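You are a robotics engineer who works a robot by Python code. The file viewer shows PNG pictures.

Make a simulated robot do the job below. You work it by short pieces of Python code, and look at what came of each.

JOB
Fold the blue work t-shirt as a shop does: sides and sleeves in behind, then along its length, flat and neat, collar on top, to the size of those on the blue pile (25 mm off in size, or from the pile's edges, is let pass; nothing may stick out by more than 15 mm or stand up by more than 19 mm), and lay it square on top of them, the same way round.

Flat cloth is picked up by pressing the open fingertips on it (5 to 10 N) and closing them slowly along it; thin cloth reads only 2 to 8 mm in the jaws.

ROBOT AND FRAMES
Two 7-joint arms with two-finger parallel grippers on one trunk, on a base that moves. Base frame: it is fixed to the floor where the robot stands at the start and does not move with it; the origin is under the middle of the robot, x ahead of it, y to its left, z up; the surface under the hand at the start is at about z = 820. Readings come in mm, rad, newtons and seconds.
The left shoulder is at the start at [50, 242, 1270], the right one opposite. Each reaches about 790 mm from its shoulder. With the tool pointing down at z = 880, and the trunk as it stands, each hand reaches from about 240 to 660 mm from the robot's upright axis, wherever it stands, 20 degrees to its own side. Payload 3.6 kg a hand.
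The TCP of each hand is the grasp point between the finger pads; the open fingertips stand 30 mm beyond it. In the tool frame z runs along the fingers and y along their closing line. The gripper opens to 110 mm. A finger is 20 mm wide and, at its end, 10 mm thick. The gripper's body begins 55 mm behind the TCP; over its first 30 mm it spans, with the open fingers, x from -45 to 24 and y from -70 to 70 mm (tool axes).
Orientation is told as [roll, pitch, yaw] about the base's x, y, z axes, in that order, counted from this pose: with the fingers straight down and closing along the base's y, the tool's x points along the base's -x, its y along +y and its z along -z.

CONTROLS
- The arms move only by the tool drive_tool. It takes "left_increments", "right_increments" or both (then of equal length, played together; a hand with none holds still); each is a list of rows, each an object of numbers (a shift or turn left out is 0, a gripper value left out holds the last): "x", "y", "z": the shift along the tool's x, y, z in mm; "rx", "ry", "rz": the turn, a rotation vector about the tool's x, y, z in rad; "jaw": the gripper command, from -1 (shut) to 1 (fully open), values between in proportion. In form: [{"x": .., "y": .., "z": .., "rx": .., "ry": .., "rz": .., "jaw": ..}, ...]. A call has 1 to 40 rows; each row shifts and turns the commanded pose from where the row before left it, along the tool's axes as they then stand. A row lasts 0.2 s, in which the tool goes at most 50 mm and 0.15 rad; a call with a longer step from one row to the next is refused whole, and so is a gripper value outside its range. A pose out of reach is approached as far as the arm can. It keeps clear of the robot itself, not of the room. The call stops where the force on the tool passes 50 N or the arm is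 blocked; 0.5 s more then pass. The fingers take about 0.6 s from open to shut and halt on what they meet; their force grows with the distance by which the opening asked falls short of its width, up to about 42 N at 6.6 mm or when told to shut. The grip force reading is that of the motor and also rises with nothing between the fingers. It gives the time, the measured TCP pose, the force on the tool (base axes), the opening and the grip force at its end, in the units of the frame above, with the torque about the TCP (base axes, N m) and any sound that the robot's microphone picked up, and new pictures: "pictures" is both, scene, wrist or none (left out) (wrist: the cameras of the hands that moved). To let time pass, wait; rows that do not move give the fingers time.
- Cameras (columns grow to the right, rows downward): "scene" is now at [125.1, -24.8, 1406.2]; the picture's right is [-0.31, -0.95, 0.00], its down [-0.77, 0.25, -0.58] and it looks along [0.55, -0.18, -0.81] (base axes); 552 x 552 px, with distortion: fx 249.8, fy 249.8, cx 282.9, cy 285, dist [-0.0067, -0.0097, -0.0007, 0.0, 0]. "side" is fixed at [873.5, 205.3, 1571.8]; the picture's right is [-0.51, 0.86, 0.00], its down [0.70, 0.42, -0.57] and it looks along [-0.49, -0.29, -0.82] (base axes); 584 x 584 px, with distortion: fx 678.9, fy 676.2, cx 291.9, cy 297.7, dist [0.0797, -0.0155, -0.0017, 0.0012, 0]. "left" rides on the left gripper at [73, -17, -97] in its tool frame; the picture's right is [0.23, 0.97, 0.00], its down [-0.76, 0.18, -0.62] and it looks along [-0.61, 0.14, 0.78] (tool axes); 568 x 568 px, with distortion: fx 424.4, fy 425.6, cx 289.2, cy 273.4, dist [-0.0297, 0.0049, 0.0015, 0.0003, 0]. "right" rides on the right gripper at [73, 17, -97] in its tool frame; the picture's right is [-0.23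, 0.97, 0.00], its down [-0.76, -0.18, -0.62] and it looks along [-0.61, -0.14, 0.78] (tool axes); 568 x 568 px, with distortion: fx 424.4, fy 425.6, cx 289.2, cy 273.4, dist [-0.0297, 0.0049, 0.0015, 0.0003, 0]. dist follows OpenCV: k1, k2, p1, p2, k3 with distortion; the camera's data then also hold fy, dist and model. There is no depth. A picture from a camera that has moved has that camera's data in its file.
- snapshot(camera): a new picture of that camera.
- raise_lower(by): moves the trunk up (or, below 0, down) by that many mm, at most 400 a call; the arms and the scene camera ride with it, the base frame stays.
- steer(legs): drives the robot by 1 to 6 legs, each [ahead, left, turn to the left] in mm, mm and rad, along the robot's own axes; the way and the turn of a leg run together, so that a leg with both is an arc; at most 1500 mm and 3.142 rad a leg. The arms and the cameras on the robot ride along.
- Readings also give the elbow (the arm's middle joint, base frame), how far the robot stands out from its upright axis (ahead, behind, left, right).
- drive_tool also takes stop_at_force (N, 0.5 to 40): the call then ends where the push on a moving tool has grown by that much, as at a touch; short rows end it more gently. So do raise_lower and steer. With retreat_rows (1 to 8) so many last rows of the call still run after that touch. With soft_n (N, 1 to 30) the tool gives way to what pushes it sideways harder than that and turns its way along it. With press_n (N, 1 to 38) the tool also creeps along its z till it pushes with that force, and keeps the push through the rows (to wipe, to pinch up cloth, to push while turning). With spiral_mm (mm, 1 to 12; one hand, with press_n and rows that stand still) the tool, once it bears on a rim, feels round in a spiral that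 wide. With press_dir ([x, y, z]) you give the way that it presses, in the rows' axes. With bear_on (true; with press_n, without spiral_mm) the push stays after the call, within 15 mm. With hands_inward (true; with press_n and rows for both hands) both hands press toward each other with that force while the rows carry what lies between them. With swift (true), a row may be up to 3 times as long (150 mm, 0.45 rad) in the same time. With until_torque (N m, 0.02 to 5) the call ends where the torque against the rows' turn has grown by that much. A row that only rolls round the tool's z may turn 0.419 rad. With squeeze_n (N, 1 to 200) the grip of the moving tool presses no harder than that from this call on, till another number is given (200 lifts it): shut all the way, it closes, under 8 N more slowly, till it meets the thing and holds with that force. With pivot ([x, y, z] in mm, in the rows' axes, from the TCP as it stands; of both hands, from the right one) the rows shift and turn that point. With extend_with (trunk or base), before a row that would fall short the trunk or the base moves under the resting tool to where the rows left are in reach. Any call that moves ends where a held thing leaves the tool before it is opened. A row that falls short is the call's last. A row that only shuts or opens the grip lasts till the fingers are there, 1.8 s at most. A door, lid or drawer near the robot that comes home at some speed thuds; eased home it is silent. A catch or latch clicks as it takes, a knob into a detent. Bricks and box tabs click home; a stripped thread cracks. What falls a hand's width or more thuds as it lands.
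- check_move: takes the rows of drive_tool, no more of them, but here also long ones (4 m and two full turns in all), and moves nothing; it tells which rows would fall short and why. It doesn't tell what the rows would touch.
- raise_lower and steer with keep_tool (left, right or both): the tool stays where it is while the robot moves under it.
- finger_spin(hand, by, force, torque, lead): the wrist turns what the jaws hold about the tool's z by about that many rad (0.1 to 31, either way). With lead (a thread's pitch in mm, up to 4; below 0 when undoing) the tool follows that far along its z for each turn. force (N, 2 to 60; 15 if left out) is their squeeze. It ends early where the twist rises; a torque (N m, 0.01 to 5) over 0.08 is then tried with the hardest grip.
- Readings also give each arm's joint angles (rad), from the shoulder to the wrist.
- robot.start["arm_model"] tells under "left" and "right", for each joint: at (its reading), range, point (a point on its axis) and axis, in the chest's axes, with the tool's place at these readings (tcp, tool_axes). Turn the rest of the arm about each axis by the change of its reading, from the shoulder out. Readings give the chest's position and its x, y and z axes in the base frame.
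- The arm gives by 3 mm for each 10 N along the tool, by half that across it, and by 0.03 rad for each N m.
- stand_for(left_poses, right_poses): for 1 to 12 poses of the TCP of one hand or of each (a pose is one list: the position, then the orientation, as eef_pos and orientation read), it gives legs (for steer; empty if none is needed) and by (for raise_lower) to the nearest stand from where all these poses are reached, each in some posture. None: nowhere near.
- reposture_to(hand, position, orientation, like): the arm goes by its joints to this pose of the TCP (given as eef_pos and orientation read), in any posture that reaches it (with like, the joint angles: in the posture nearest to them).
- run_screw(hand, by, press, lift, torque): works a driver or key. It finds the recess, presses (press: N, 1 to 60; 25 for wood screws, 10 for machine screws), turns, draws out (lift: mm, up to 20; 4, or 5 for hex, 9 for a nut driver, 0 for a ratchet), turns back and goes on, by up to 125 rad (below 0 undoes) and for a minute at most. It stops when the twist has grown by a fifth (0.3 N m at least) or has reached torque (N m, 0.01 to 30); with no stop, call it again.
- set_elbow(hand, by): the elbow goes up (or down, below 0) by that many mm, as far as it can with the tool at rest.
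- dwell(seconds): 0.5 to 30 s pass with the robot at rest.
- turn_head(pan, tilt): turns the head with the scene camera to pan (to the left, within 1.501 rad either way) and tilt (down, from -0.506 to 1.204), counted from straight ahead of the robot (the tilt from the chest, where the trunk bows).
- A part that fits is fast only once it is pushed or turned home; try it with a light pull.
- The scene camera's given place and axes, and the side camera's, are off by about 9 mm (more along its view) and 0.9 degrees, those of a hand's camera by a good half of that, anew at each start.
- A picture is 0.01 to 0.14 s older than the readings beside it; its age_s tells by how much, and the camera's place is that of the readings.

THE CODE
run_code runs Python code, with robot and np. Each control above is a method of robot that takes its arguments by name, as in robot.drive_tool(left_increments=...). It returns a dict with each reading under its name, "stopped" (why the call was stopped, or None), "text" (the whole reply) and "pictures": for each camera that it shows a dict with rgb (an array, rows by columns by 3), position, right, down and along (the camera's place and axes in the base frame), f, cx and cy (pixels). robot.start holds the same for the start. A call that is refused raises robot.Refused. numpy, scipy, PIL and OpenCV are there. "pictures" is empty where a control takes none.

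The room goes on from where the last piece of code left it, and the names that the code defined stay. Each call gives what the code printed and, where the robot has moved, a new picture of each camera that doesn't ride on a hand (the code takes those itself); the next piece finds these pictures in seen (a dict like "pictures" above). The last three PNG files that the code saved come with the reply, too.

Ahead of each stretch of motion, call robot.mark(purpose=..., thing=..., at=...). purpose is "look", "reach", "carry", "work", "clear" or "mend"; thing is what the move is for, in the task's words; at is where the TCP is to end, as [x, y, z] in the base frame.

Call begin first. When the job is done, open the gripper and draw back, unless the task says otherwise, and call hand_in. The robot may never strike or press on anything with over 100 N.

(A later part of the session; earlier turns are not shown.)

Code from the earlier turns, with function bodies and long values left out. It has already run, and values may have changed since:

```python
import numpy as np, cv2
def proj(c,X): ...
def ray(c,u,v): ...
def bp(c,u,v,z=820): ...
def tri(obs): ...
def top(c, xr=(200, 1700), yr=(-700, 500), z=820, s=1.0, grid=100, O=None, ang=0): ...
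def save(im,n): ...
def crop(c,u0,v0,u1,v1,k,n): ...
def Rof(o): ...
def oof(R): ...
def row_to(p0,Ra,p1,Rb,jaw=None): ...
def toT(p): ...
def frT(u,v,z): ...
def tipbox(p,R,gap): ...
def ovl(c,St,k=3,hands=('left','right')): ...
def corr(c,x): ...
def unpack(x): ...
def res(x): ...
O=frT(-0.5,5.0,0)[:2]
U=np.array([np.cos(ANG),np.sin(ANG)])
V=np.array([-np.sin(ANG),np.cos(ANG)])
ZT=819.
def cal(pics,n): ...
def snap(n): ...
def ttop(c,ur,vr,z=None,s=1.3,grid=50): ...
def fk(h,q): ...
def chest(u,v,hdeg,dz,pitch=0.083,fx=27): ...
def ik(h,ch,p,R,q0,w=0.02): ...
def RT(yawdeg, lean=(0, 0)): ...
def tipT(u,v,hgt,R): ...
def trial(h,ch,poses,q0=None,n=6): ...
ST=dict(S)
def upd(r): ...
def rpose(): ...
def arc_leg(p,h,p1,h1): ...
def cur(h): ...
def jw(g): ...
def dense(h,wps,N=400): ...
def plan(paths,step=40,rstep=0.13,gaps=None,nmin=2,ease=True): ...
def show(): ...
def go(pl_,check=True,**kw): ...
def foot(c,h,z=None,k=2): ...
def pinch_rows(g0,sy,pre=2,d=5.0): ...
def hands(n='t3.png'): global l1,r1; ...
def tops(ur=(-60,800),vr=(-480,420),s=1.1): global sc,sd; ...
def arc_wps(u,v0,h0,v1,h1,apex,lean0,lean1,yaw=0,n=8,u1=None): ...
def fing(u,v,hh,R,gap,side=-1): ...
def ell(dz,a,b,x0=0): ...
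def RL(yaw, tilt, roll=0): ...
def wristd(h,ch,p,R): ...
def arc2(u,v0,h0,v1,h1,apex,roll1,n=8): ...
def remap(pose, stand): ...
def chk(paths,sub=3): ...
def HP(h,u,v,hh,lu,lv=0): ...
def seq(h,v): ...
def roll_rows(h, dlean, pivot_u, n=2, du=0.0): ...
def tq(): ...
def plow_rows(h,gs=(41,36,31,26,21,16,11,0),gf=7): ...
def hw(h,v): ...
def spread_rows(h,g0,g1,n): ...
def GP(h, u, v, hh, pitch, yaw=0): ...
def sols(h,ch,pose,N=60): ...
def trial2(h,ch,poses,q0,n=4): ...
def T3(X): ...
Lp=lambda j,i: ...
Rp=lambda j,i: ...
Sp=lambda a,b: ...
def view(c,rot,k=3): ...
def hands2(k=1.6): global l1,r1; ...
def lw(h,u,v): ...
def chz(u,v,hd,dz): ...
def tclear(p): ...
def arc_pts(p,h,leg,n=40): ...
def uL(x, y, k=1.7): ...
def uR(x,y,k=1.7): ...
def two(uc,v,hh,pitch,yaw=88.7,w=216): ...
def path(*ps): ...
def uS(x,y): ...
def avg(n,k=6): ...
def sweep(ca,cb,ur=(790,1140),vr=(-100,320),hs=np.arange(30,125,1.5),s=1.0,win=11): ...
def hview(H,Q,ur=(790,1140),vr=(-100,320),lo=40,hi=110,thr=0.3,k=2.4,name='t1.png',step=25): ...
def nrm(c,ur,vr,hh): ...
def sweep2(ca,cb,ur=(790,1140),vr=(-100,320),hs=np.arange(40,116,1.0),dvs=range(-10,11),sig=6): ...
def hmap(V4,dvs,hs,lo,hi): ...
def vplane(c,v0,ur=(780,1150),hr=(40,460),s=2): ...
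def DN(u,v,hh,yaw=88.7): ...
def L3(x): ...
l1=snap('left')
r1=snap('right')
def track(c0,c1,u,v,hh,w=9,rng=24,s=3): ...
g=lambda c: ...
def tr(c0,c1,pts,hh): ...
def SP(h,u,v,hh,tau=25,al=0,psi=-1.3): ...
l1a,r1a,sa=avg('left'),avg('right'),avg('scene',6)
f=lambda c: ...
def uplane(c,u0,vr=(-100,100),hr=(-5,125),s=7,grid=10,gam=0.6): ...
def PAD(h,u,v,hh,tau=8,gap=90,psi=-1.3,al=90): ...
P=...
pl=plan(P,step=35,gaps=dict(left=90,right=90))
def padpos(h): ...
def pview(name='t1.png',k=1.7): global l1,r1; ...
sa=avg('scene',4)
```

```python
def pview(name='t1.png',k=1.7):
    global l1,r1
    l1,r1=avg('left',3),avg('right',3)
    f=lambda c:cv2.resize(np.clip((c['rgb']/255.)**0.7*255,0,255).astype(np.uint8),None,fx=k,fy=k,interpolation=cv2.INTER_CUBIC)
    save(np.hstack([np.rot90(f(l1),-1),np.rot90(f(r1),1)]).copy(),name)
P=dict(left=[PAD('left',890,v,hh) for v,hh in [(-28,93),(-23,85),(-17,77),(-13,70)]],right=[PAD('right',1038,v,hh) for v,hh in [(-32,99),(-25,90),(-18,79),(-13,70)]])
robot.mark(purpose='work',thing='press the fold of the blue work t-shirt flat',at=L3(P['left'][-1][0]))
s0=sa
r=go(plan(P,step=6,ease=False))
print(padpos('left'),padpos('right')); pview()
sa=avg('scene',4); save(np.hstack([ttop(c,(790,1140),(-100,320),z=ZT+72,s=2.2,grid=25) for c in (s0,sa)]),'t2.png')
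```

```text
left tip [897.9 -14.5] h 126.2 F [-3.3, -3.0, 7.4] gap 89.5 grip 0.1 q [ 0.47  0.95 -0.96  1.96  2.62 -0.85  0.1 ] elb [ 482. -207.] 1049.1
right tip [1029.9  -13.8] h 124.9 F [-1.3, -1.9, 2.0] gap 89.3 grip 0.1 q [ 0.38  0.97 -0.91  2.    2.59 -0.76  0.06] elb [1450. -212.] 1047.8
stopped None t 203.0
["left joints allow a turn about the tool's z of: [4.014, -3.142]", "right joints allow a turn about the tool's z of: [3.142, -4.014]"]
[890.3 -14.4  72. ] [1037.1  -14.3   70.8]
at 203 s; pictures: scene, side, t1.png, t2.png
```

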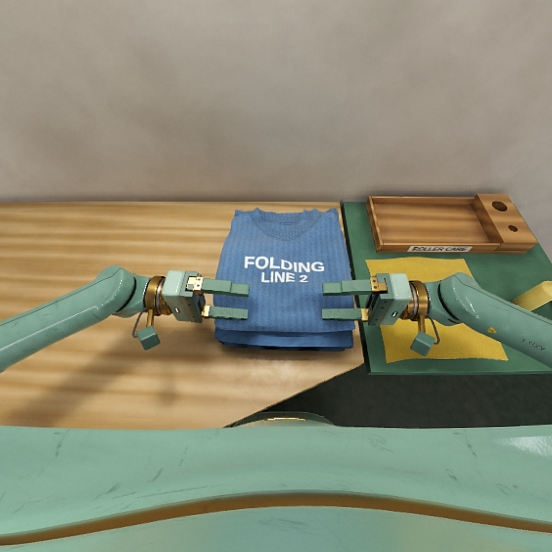

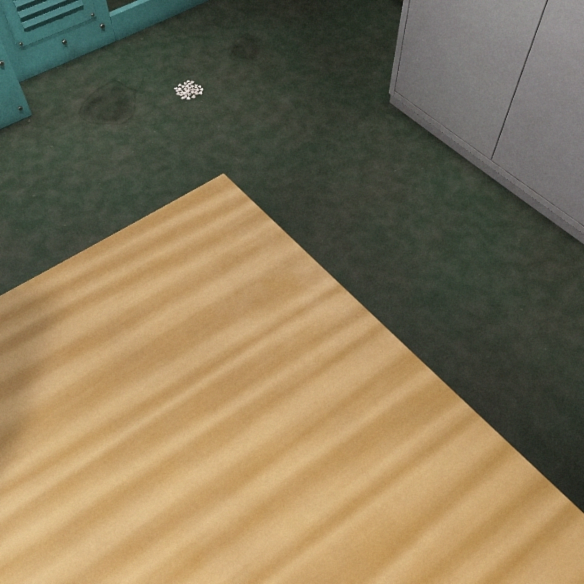

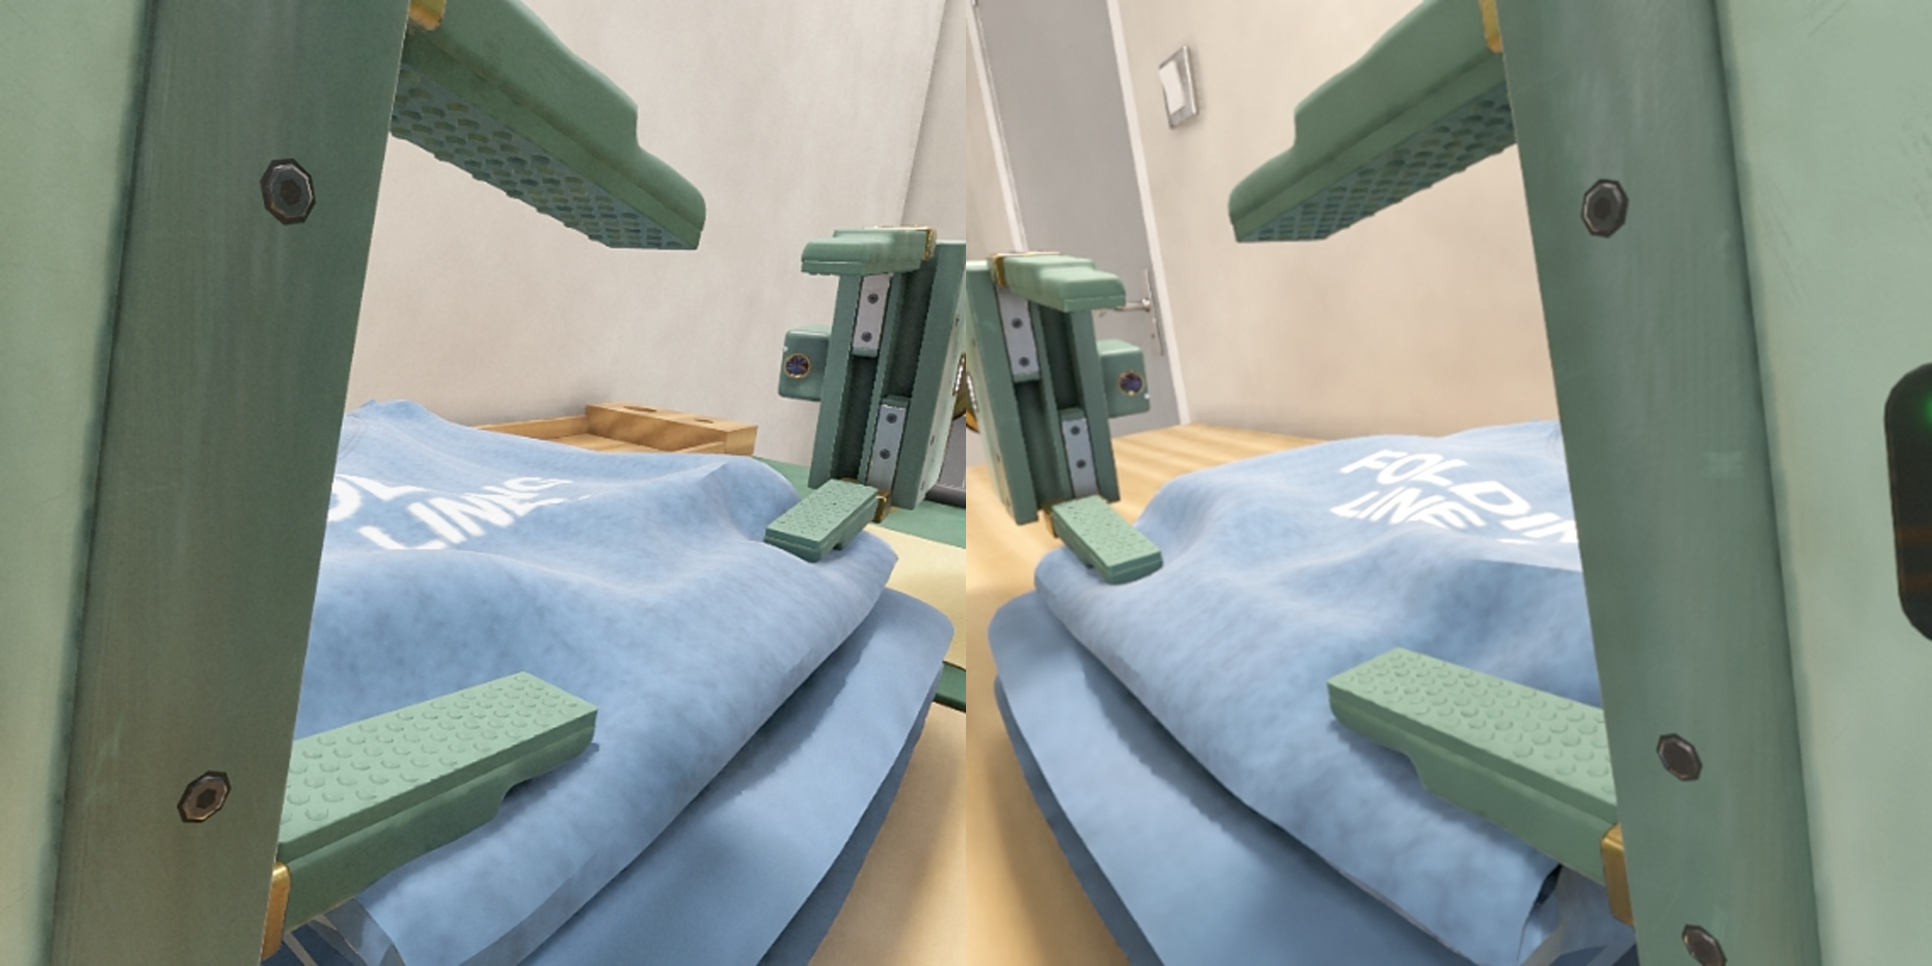

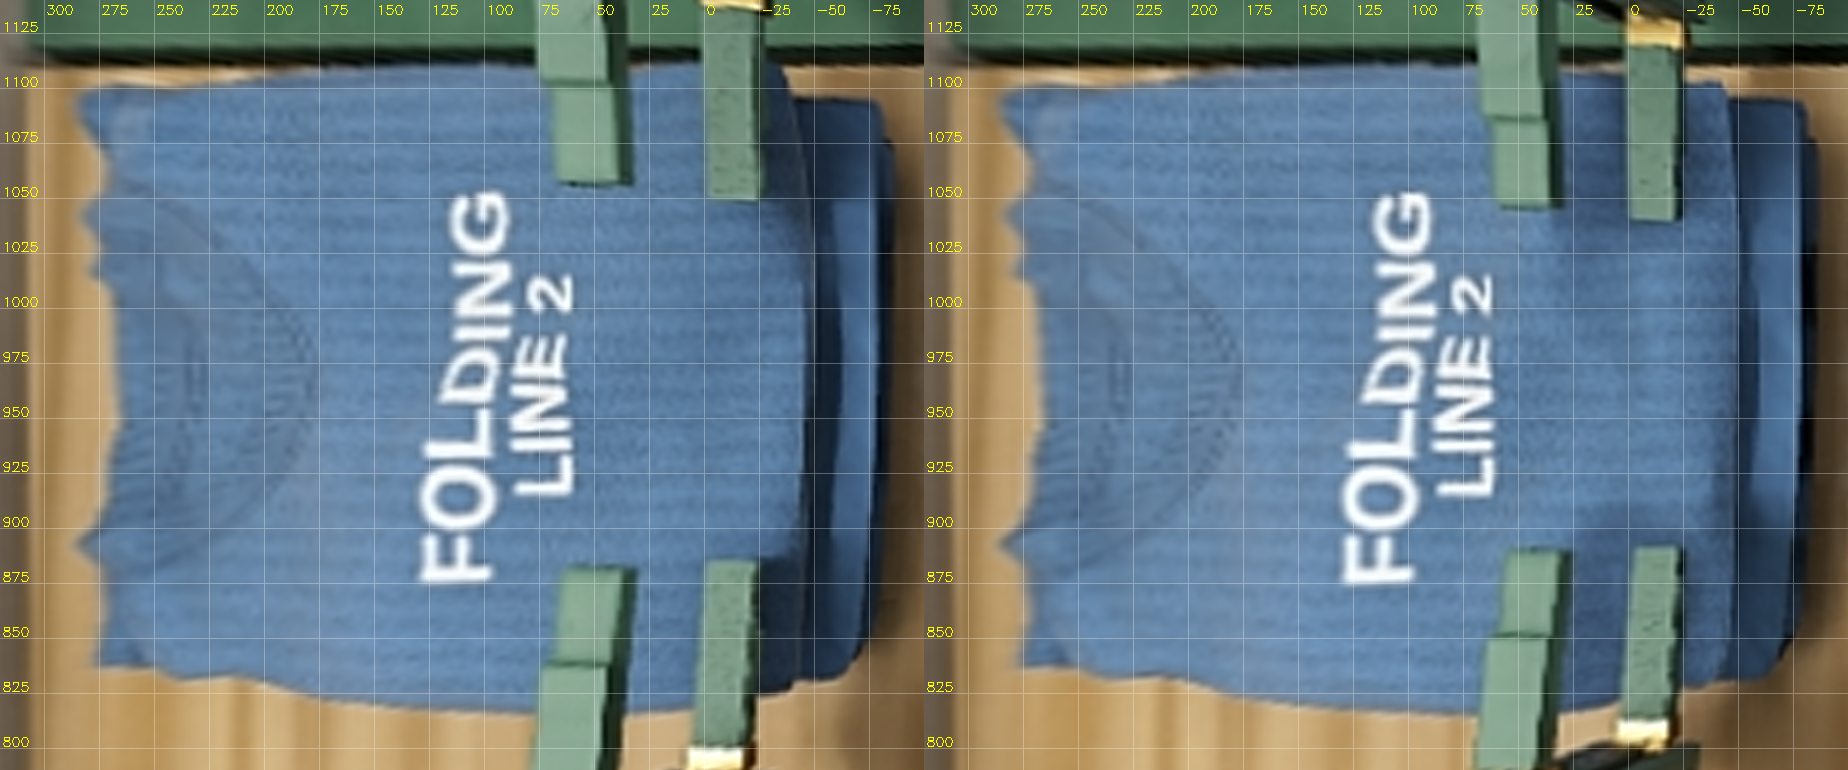

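```python
CP={'left':np.array([890.,-13,70]),'right':np.array([1038.,-13,70])}
def cmove(paths,step=8,nmin=1,**kw):
    # paths: hand -> list of commanded (u,v,h); orientation kept; equal number of points
    out={h+'_increments':[] for h in paths}; n=len(list(paths.values())[0]); c={h:CP[h].copy() for h in paths}
    st=step if np.ndim(step) else [step]*n
    for i in range(n):
        k=max(nmin,int(np.ceil(max(np.linalg.norm(np.array(paths[h][i])-c[h]) for h in paths)/st[i])))
        for h in paths:
            d=(np.array(paths[h][i],float)-c[h])/k; w=frT(d[0],d[1],d[2])-frT(0,0,0); t=cur(h)[1].T@w
            out[h+'_increments']+=[dict(x=float(t[0]),y=float(t[1]),z=float(t[2])) for _ in range(k)]; c[h]=np.array(paths[h][i],float)
    r=go(out,**kw)
    if r is not None: CP.update(c); print('pad',[padpos(h) for h in paths])
    return r
robot.mark(purpose='work',thing='draw the blue work t-shirt flush with the pile and press its fold',at=L3(PAD('left',889,-29,68)[0]))
r=cmove(dict(left=[(890,-13,68),(889,-29,68),(889,-29,68)],right=[(1038,-13,67),(1037,-34,67),(1037,-34,67)]),step=4)
pview()
s0=sa; sa=avg('scene',4); save(np.hstack([ttop(c,(790,1140),(-100,320),z=ZT+72,s=2.2,grid=25) for c in (s0,sa)]),'t2.png')
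```

```text
left tip [896.4 -28.1] h 125.1 F [-1.7, 2.5, 10.4] gap 89.3 grip 0.1 q [ 0.42  0.98 -0.95  2.    2.6  -0.82  0.07] elb [ 477. -216.] 1050.9
right tip [1028.9  -34.4] h 121.7 F [-0.8, -0.2, 0.3] gap 89.5 grip 0.2 q [ 0.32  1.   -0.9   2.06  2.57 -0.72  0.03] elb [1455. -225.] 1049.9
stopped None t 204.9
["left joints allow a turn about the tool's z of: [4.014, -3.142]", "right joints allow a turn about the tool's z of: [3.142, -4.014]"]
pad [array([888.8, -27.4,  71. ]), array([1036.3,  -34.7,   67.5])]
at 205 s; pictures: scene, side, t1.png, t2.png
```

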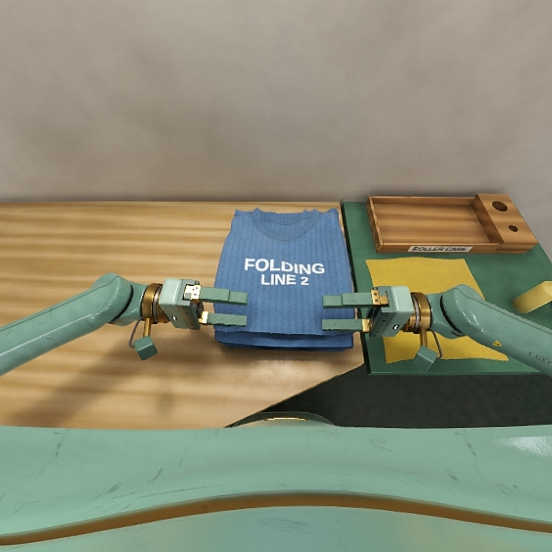

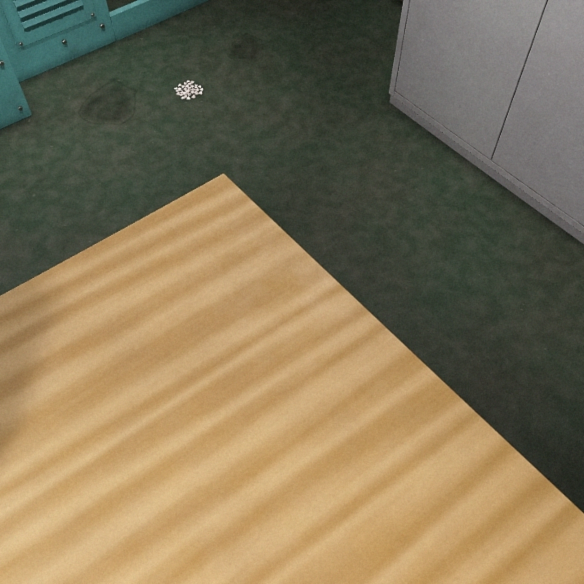

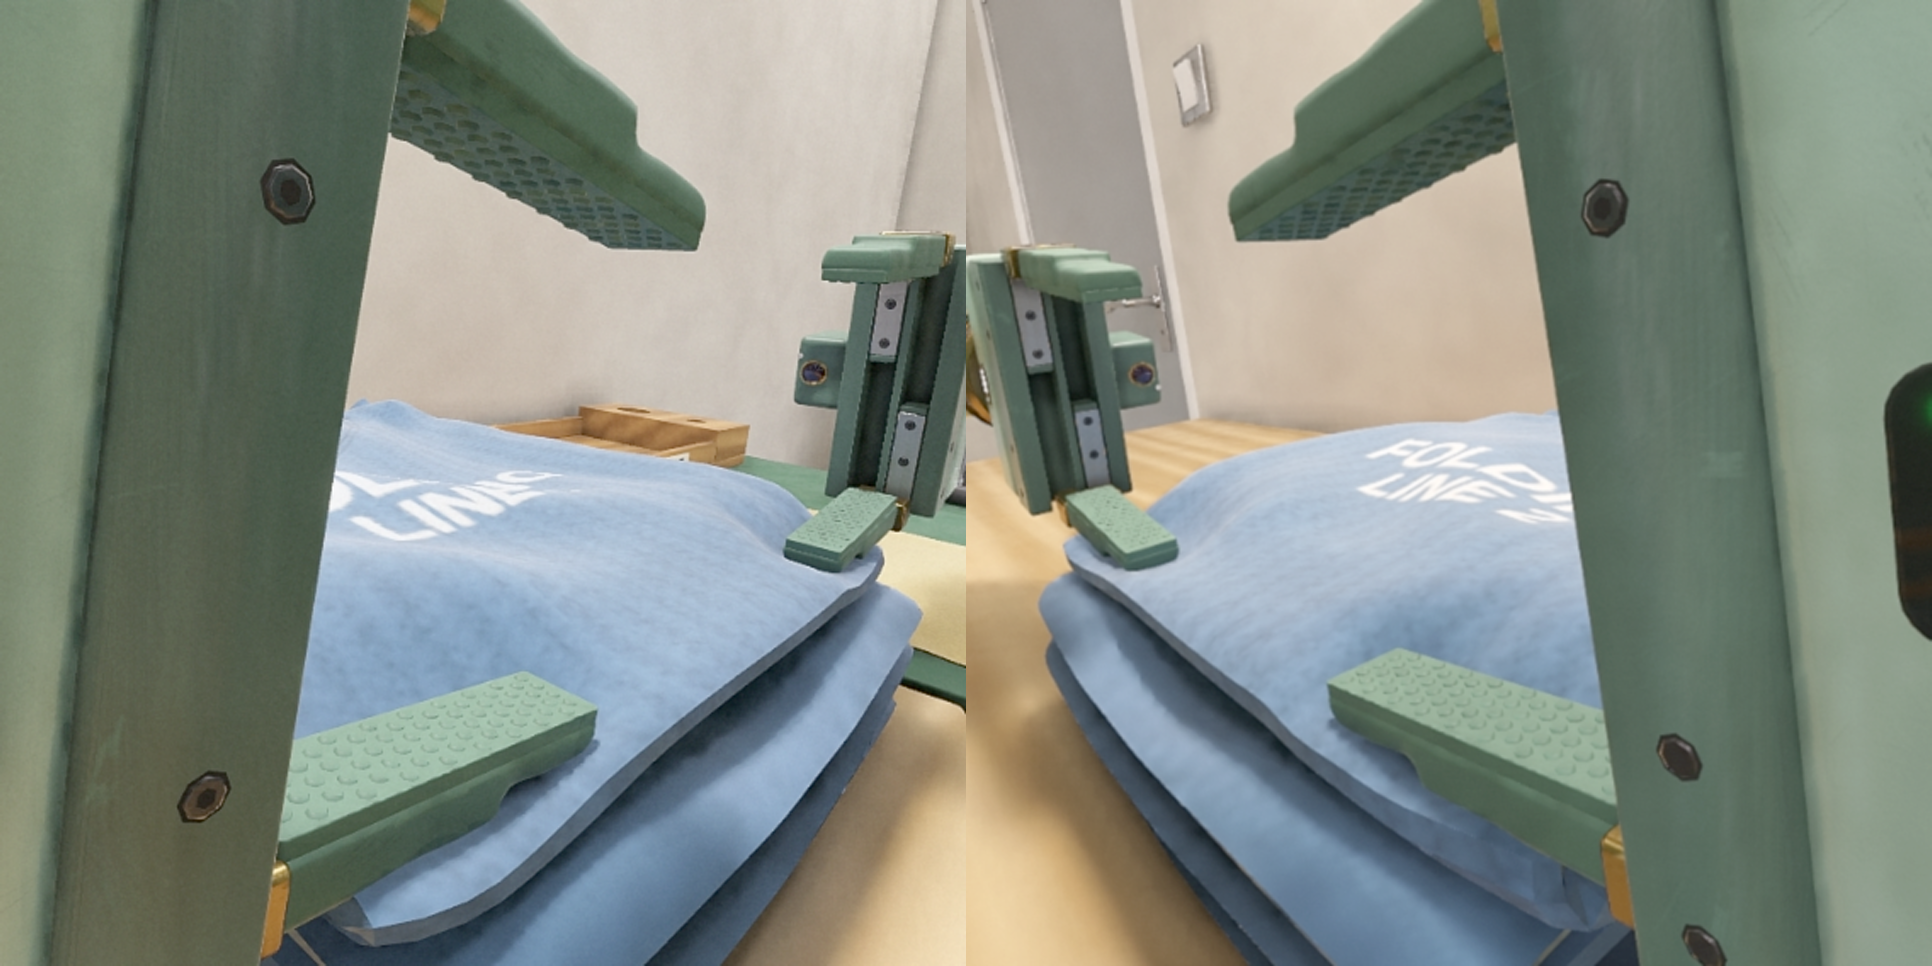

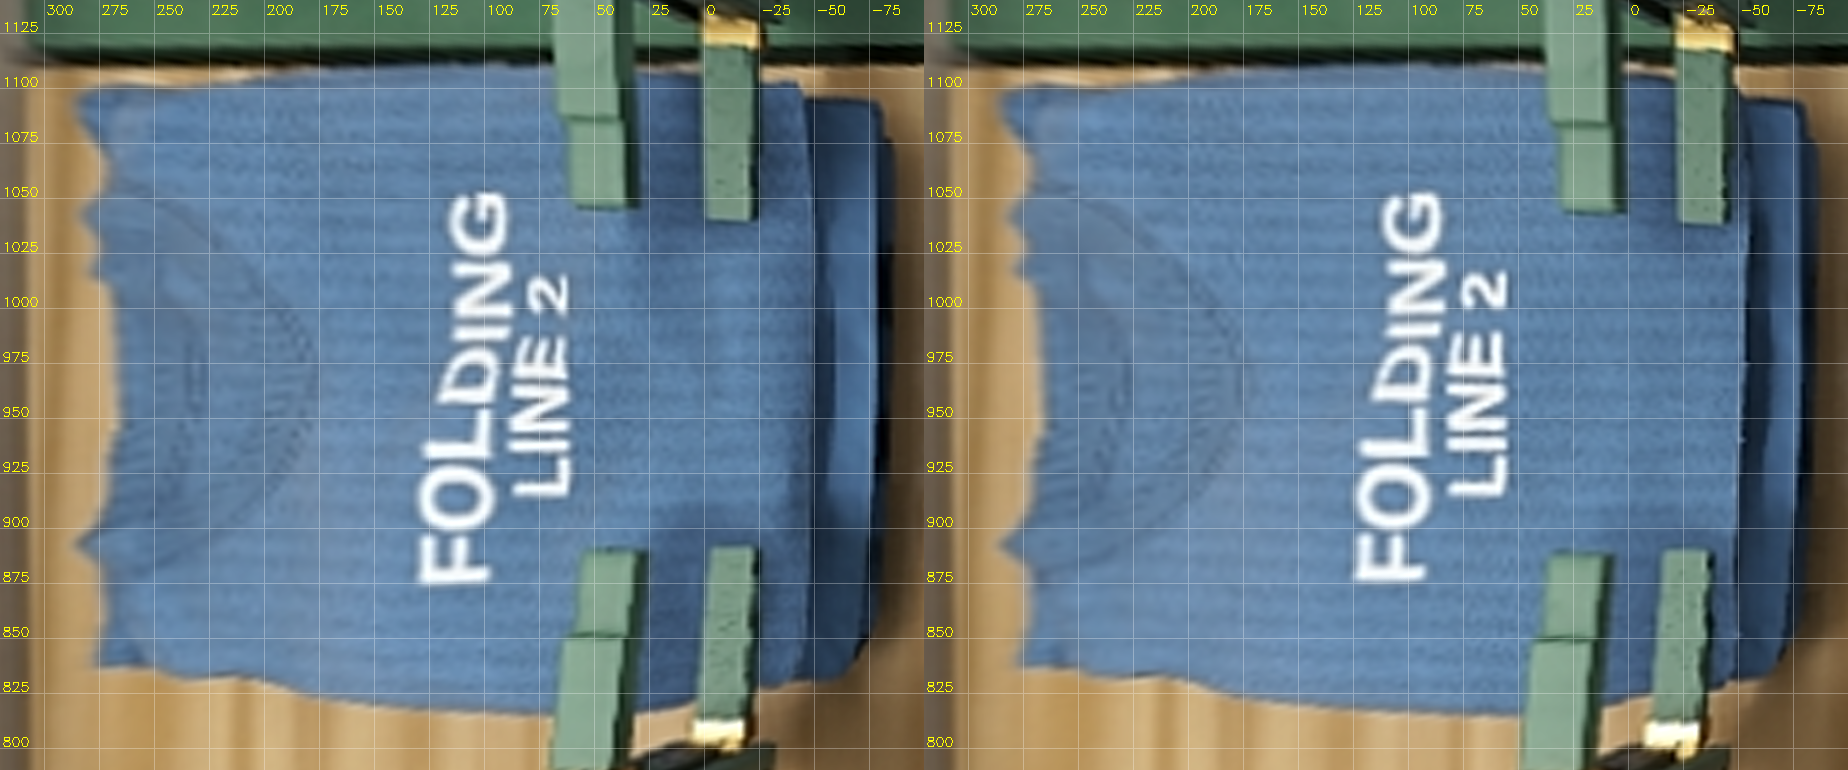

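```python
robot.mark(purpose='work',thing='roll the fold of the blue work t-shirt to lengthen it',at=L3(PAD('left',889,-9,68)[0]))
r=cmove(dict(left=[(889,-29,68),(889,-9,68)],right=[(1037,-34,64),(1037,-14,64.5)]),step=4)
pview()
s0=sa; sa=avg('scene',4); save(np.hstack([ttop(c,(790,1140),(-100,320),z=ZT+72,s=2.2,grid=25) for c in (s0,sa)]),'t2.png')
```

```text
left tip [897.2 -11.6] h 125.1 F [-3.7, -5.0, 8.6] gap 89.5 grip 0.1 q [ 0.47  0.94 -0.96  1.95  2.62 -0.86  0.11] elb [ 484. -206.] 1047.0
right tip [1028.3  -16.3] h 119.4 F [-1.8, -3.5, 1.9] gap 89.3 grip 0.1 q [ 0.37  0.96 -0.91  2.    2.58 -0.77  0.06] elb [1448. -214.] 1044.1
stopped None t 206.7
["left joints allow a turn about the tool's z of: [4.014, -3.142]", "right joints allow a turn about the tool's z of: [3.142, -4.014]"]
pad [array([889.6, -11.9,  70.9]), array([1035.7,  -16.9,   65.2])]
at 207 s; pictures: scene, side, t1.png, t2.png
```

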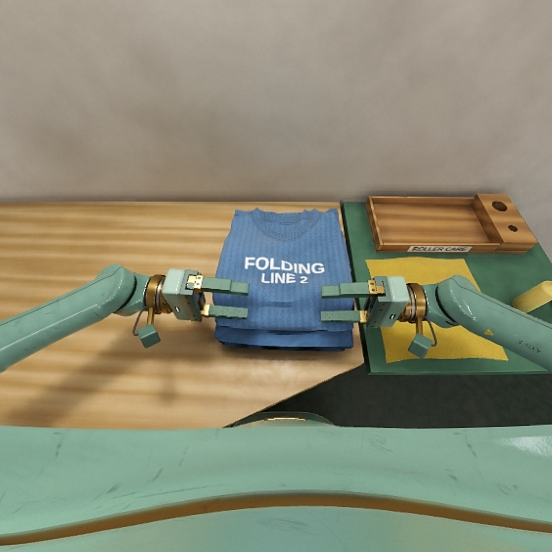

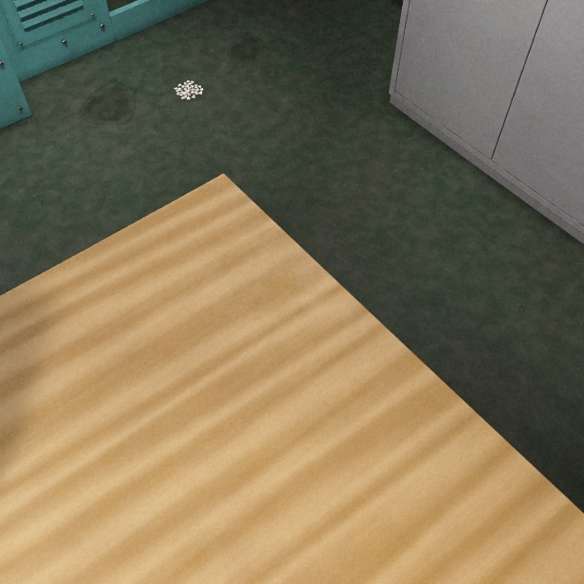

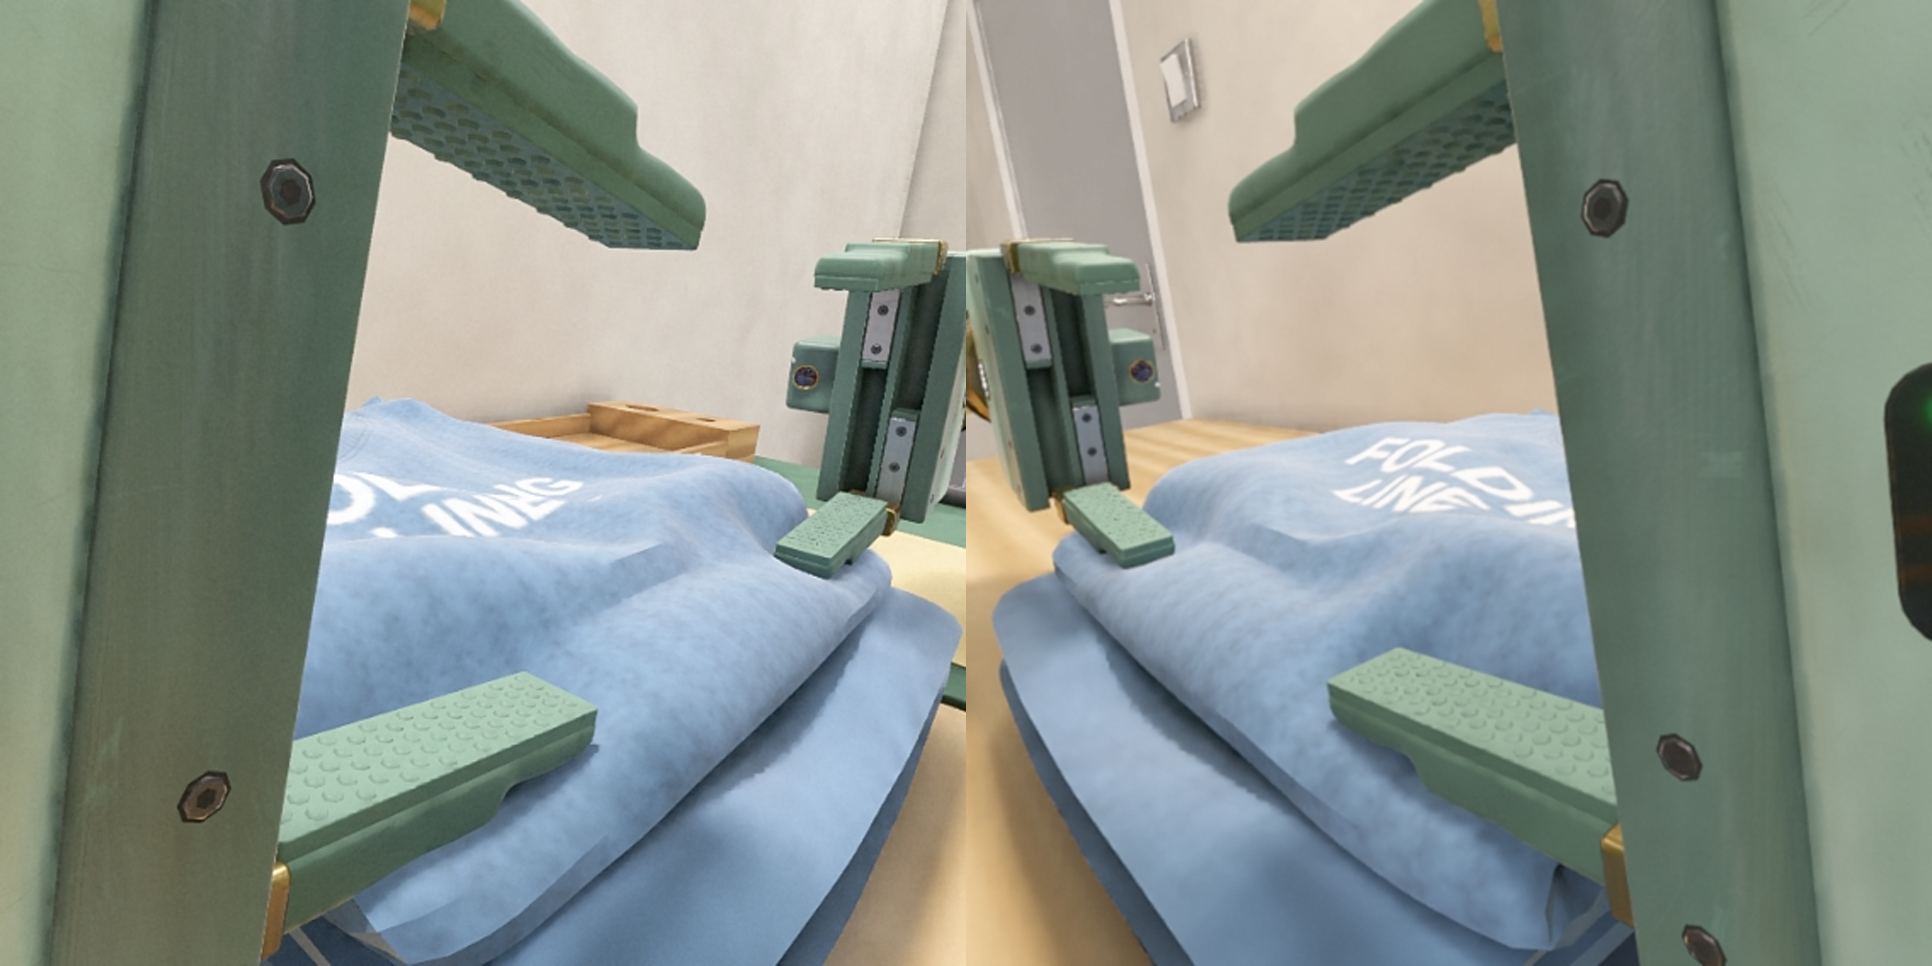

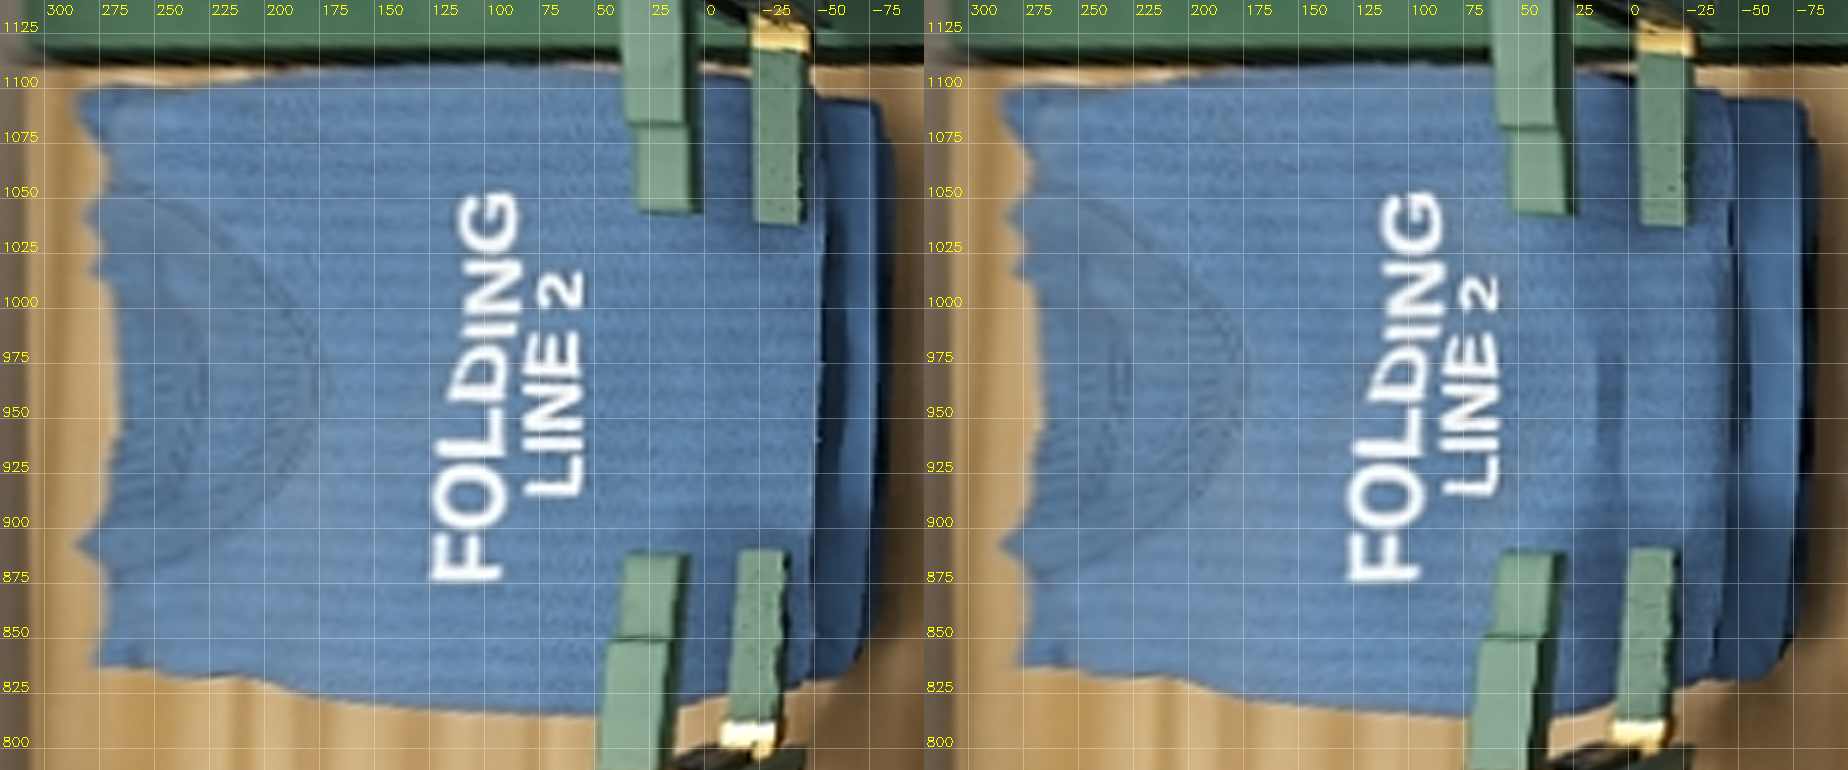

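```python
robot.mark(purpose='work',thing='roll the fold of the blue work t-shirt to lengthen it',at=L3(PAD('left',889,10,68)[0]))
r=cmove(dict(left=[(889,10,68)],right=[(1037,5,64.5)]),step=4)
pview()
s0=sa; sa=avg('scene',4); save(np.hstack([ttop(c,(790,1140),(-100,320),z=ZT+72,s=2.2,grid=25) for c in (s0,sa)]),'t2.png')
```

```text
left tip [897.4   6.8] h 124.9 F [-3.7, -5.9, 9.0] gap 89.5 grip 0.0 q [ 0.48  0.89 -0.91  1.89  2.6  -0.93  0.18] elb [ 494. -199.] 1036.9
right tip [1028.7    2.7] h 119.6 F [-2.2, -3.1, 1.3] gap 89.3 grip 0.1 q [ 0.42  0.93 -0.91  1.94  2.6  -0.81  0.1 ] elb [1442. -203.] 1040.0
stopped None t 208.2
["left joints allow a turn about the tool's z of: [4.014, -2.967]", "right joints allow a turn about the tool's z of: [3.142, -4.014]"]
pad [array([889.9,   6.7,  70.6]), array([1036. ,    2. ,   65.4])]
at 209 s; pictures: scene, side, t1.png, t2.png
```

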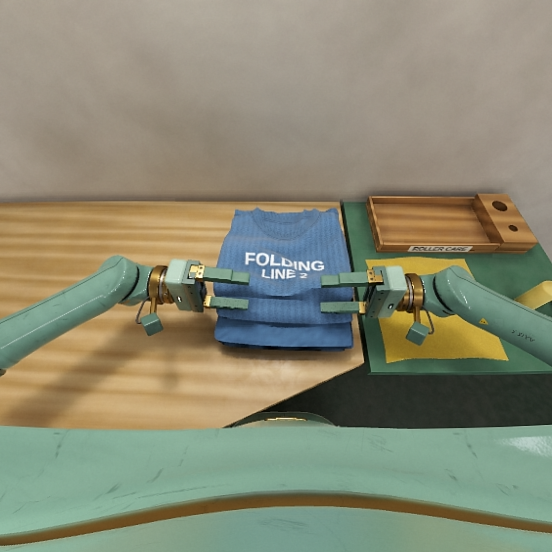

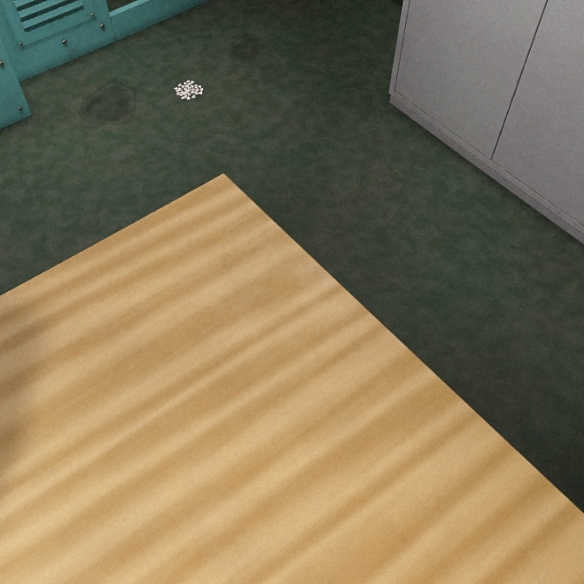

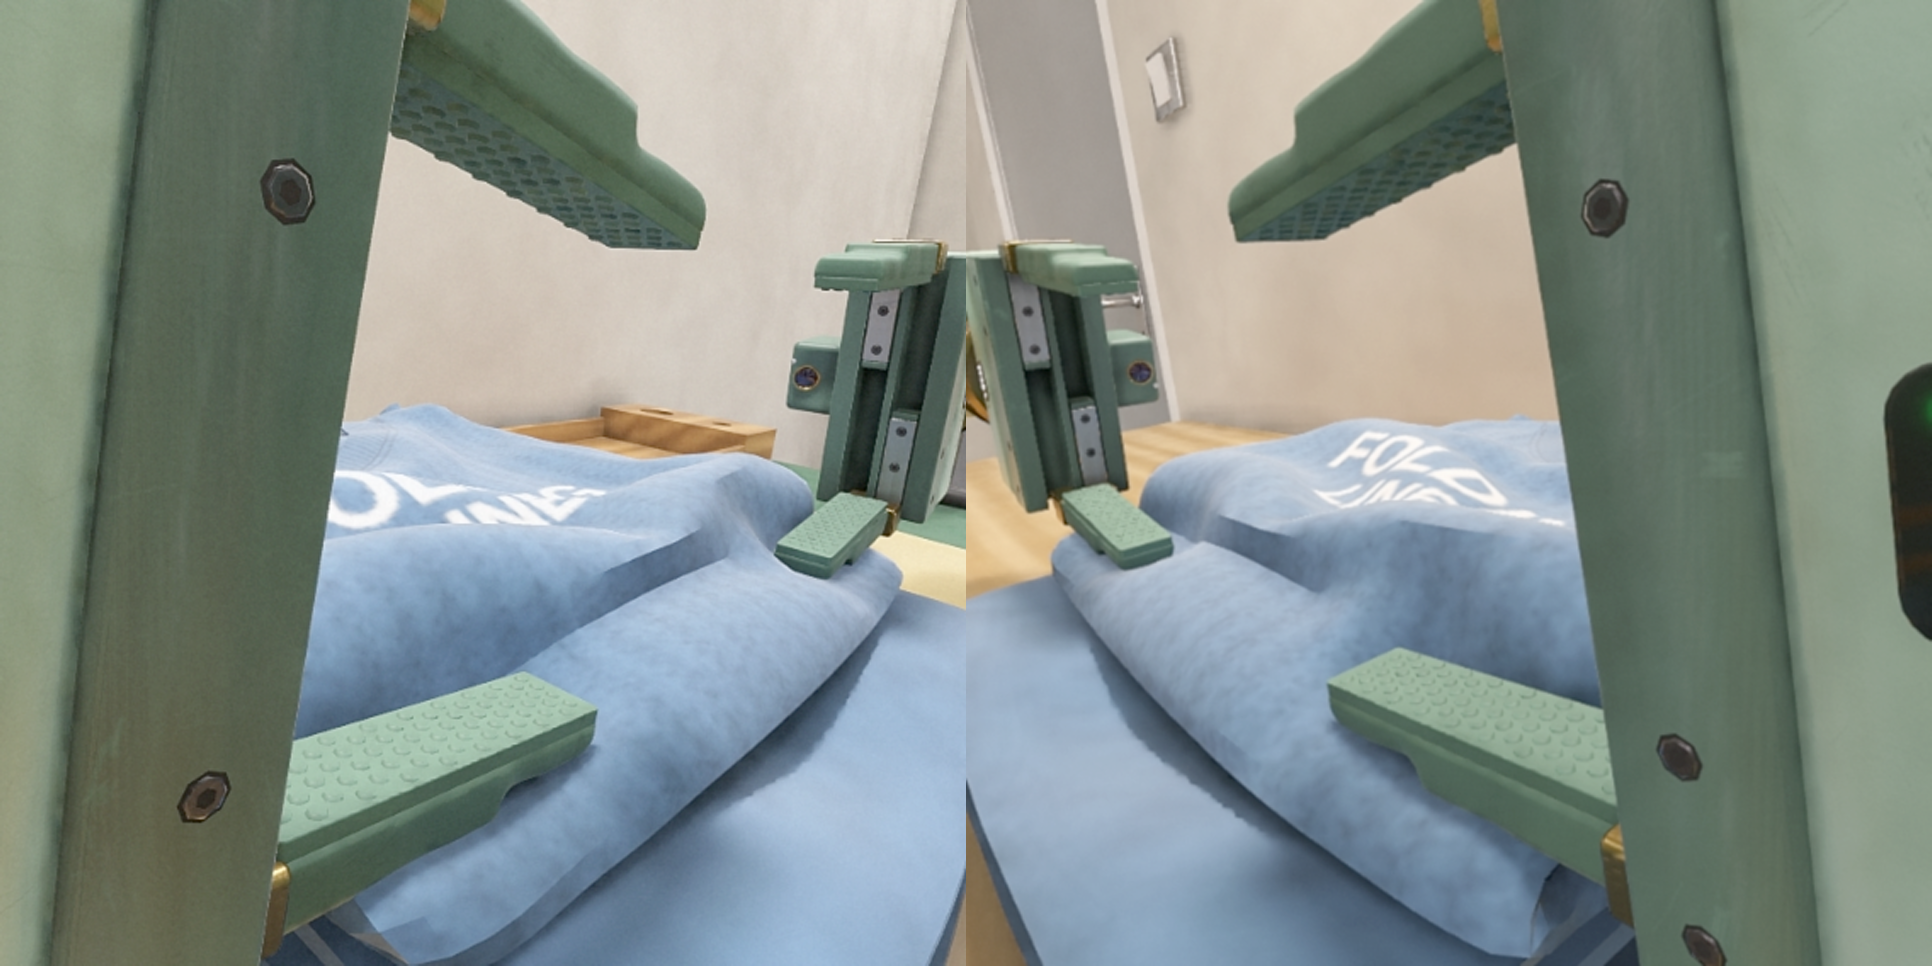

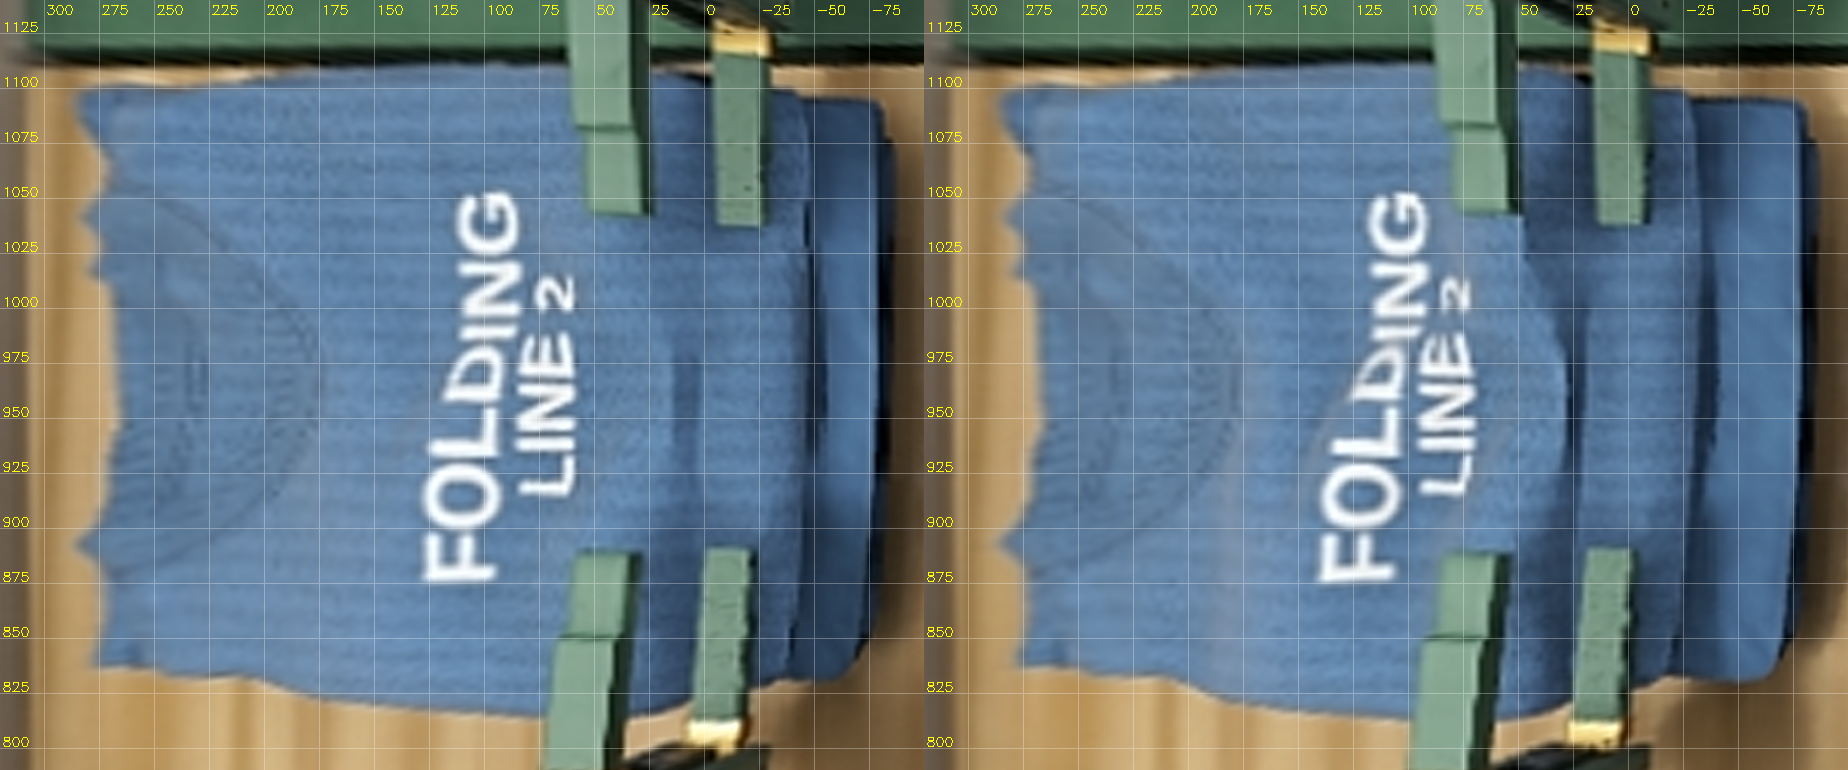

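```python
robot.mark(purpose='work',thing='press the new crease of the blue work t-shirt',at=L3(PAD('left',889,-17,66)[0]))
r=cmove(dict(left=[(889,9,82),(889,-5,92),(889,-22,88)]),step=16)
pview('t3.png'); s0=avg('scene',4)
save(ttop(s0,(790,1140),(-100,320),z=ZT+72,s=2.2,grid=25),'t2.png')
```

```text
left tip [897.2 -22.4] h 141.6 F [-2.0, -0.7, 0.7] gap 90.5 grip 0.1 q [ 0.42  0.97 -0.89  2.04  2.56 -0.84  0.18] elb [ 478. -216.] 1050.0
right tip [1028.9    3.9] h 119.3 F [-2.0, -3.4, 1.6] gap 89.3 grip 0.0 q [ 0.42  0.93 -0.91  1.94  2.6  -0.81  0.1 ] elb [1442. -203.] 1040.0
stopped None t 210.4
["left joints allow a turn about the tool's z of: [4.189, -3.142]"]
pad [array([889.4, -22.2,  86.9])]
at 211 s; pictures: scene, side, t3.png, t2.png
```

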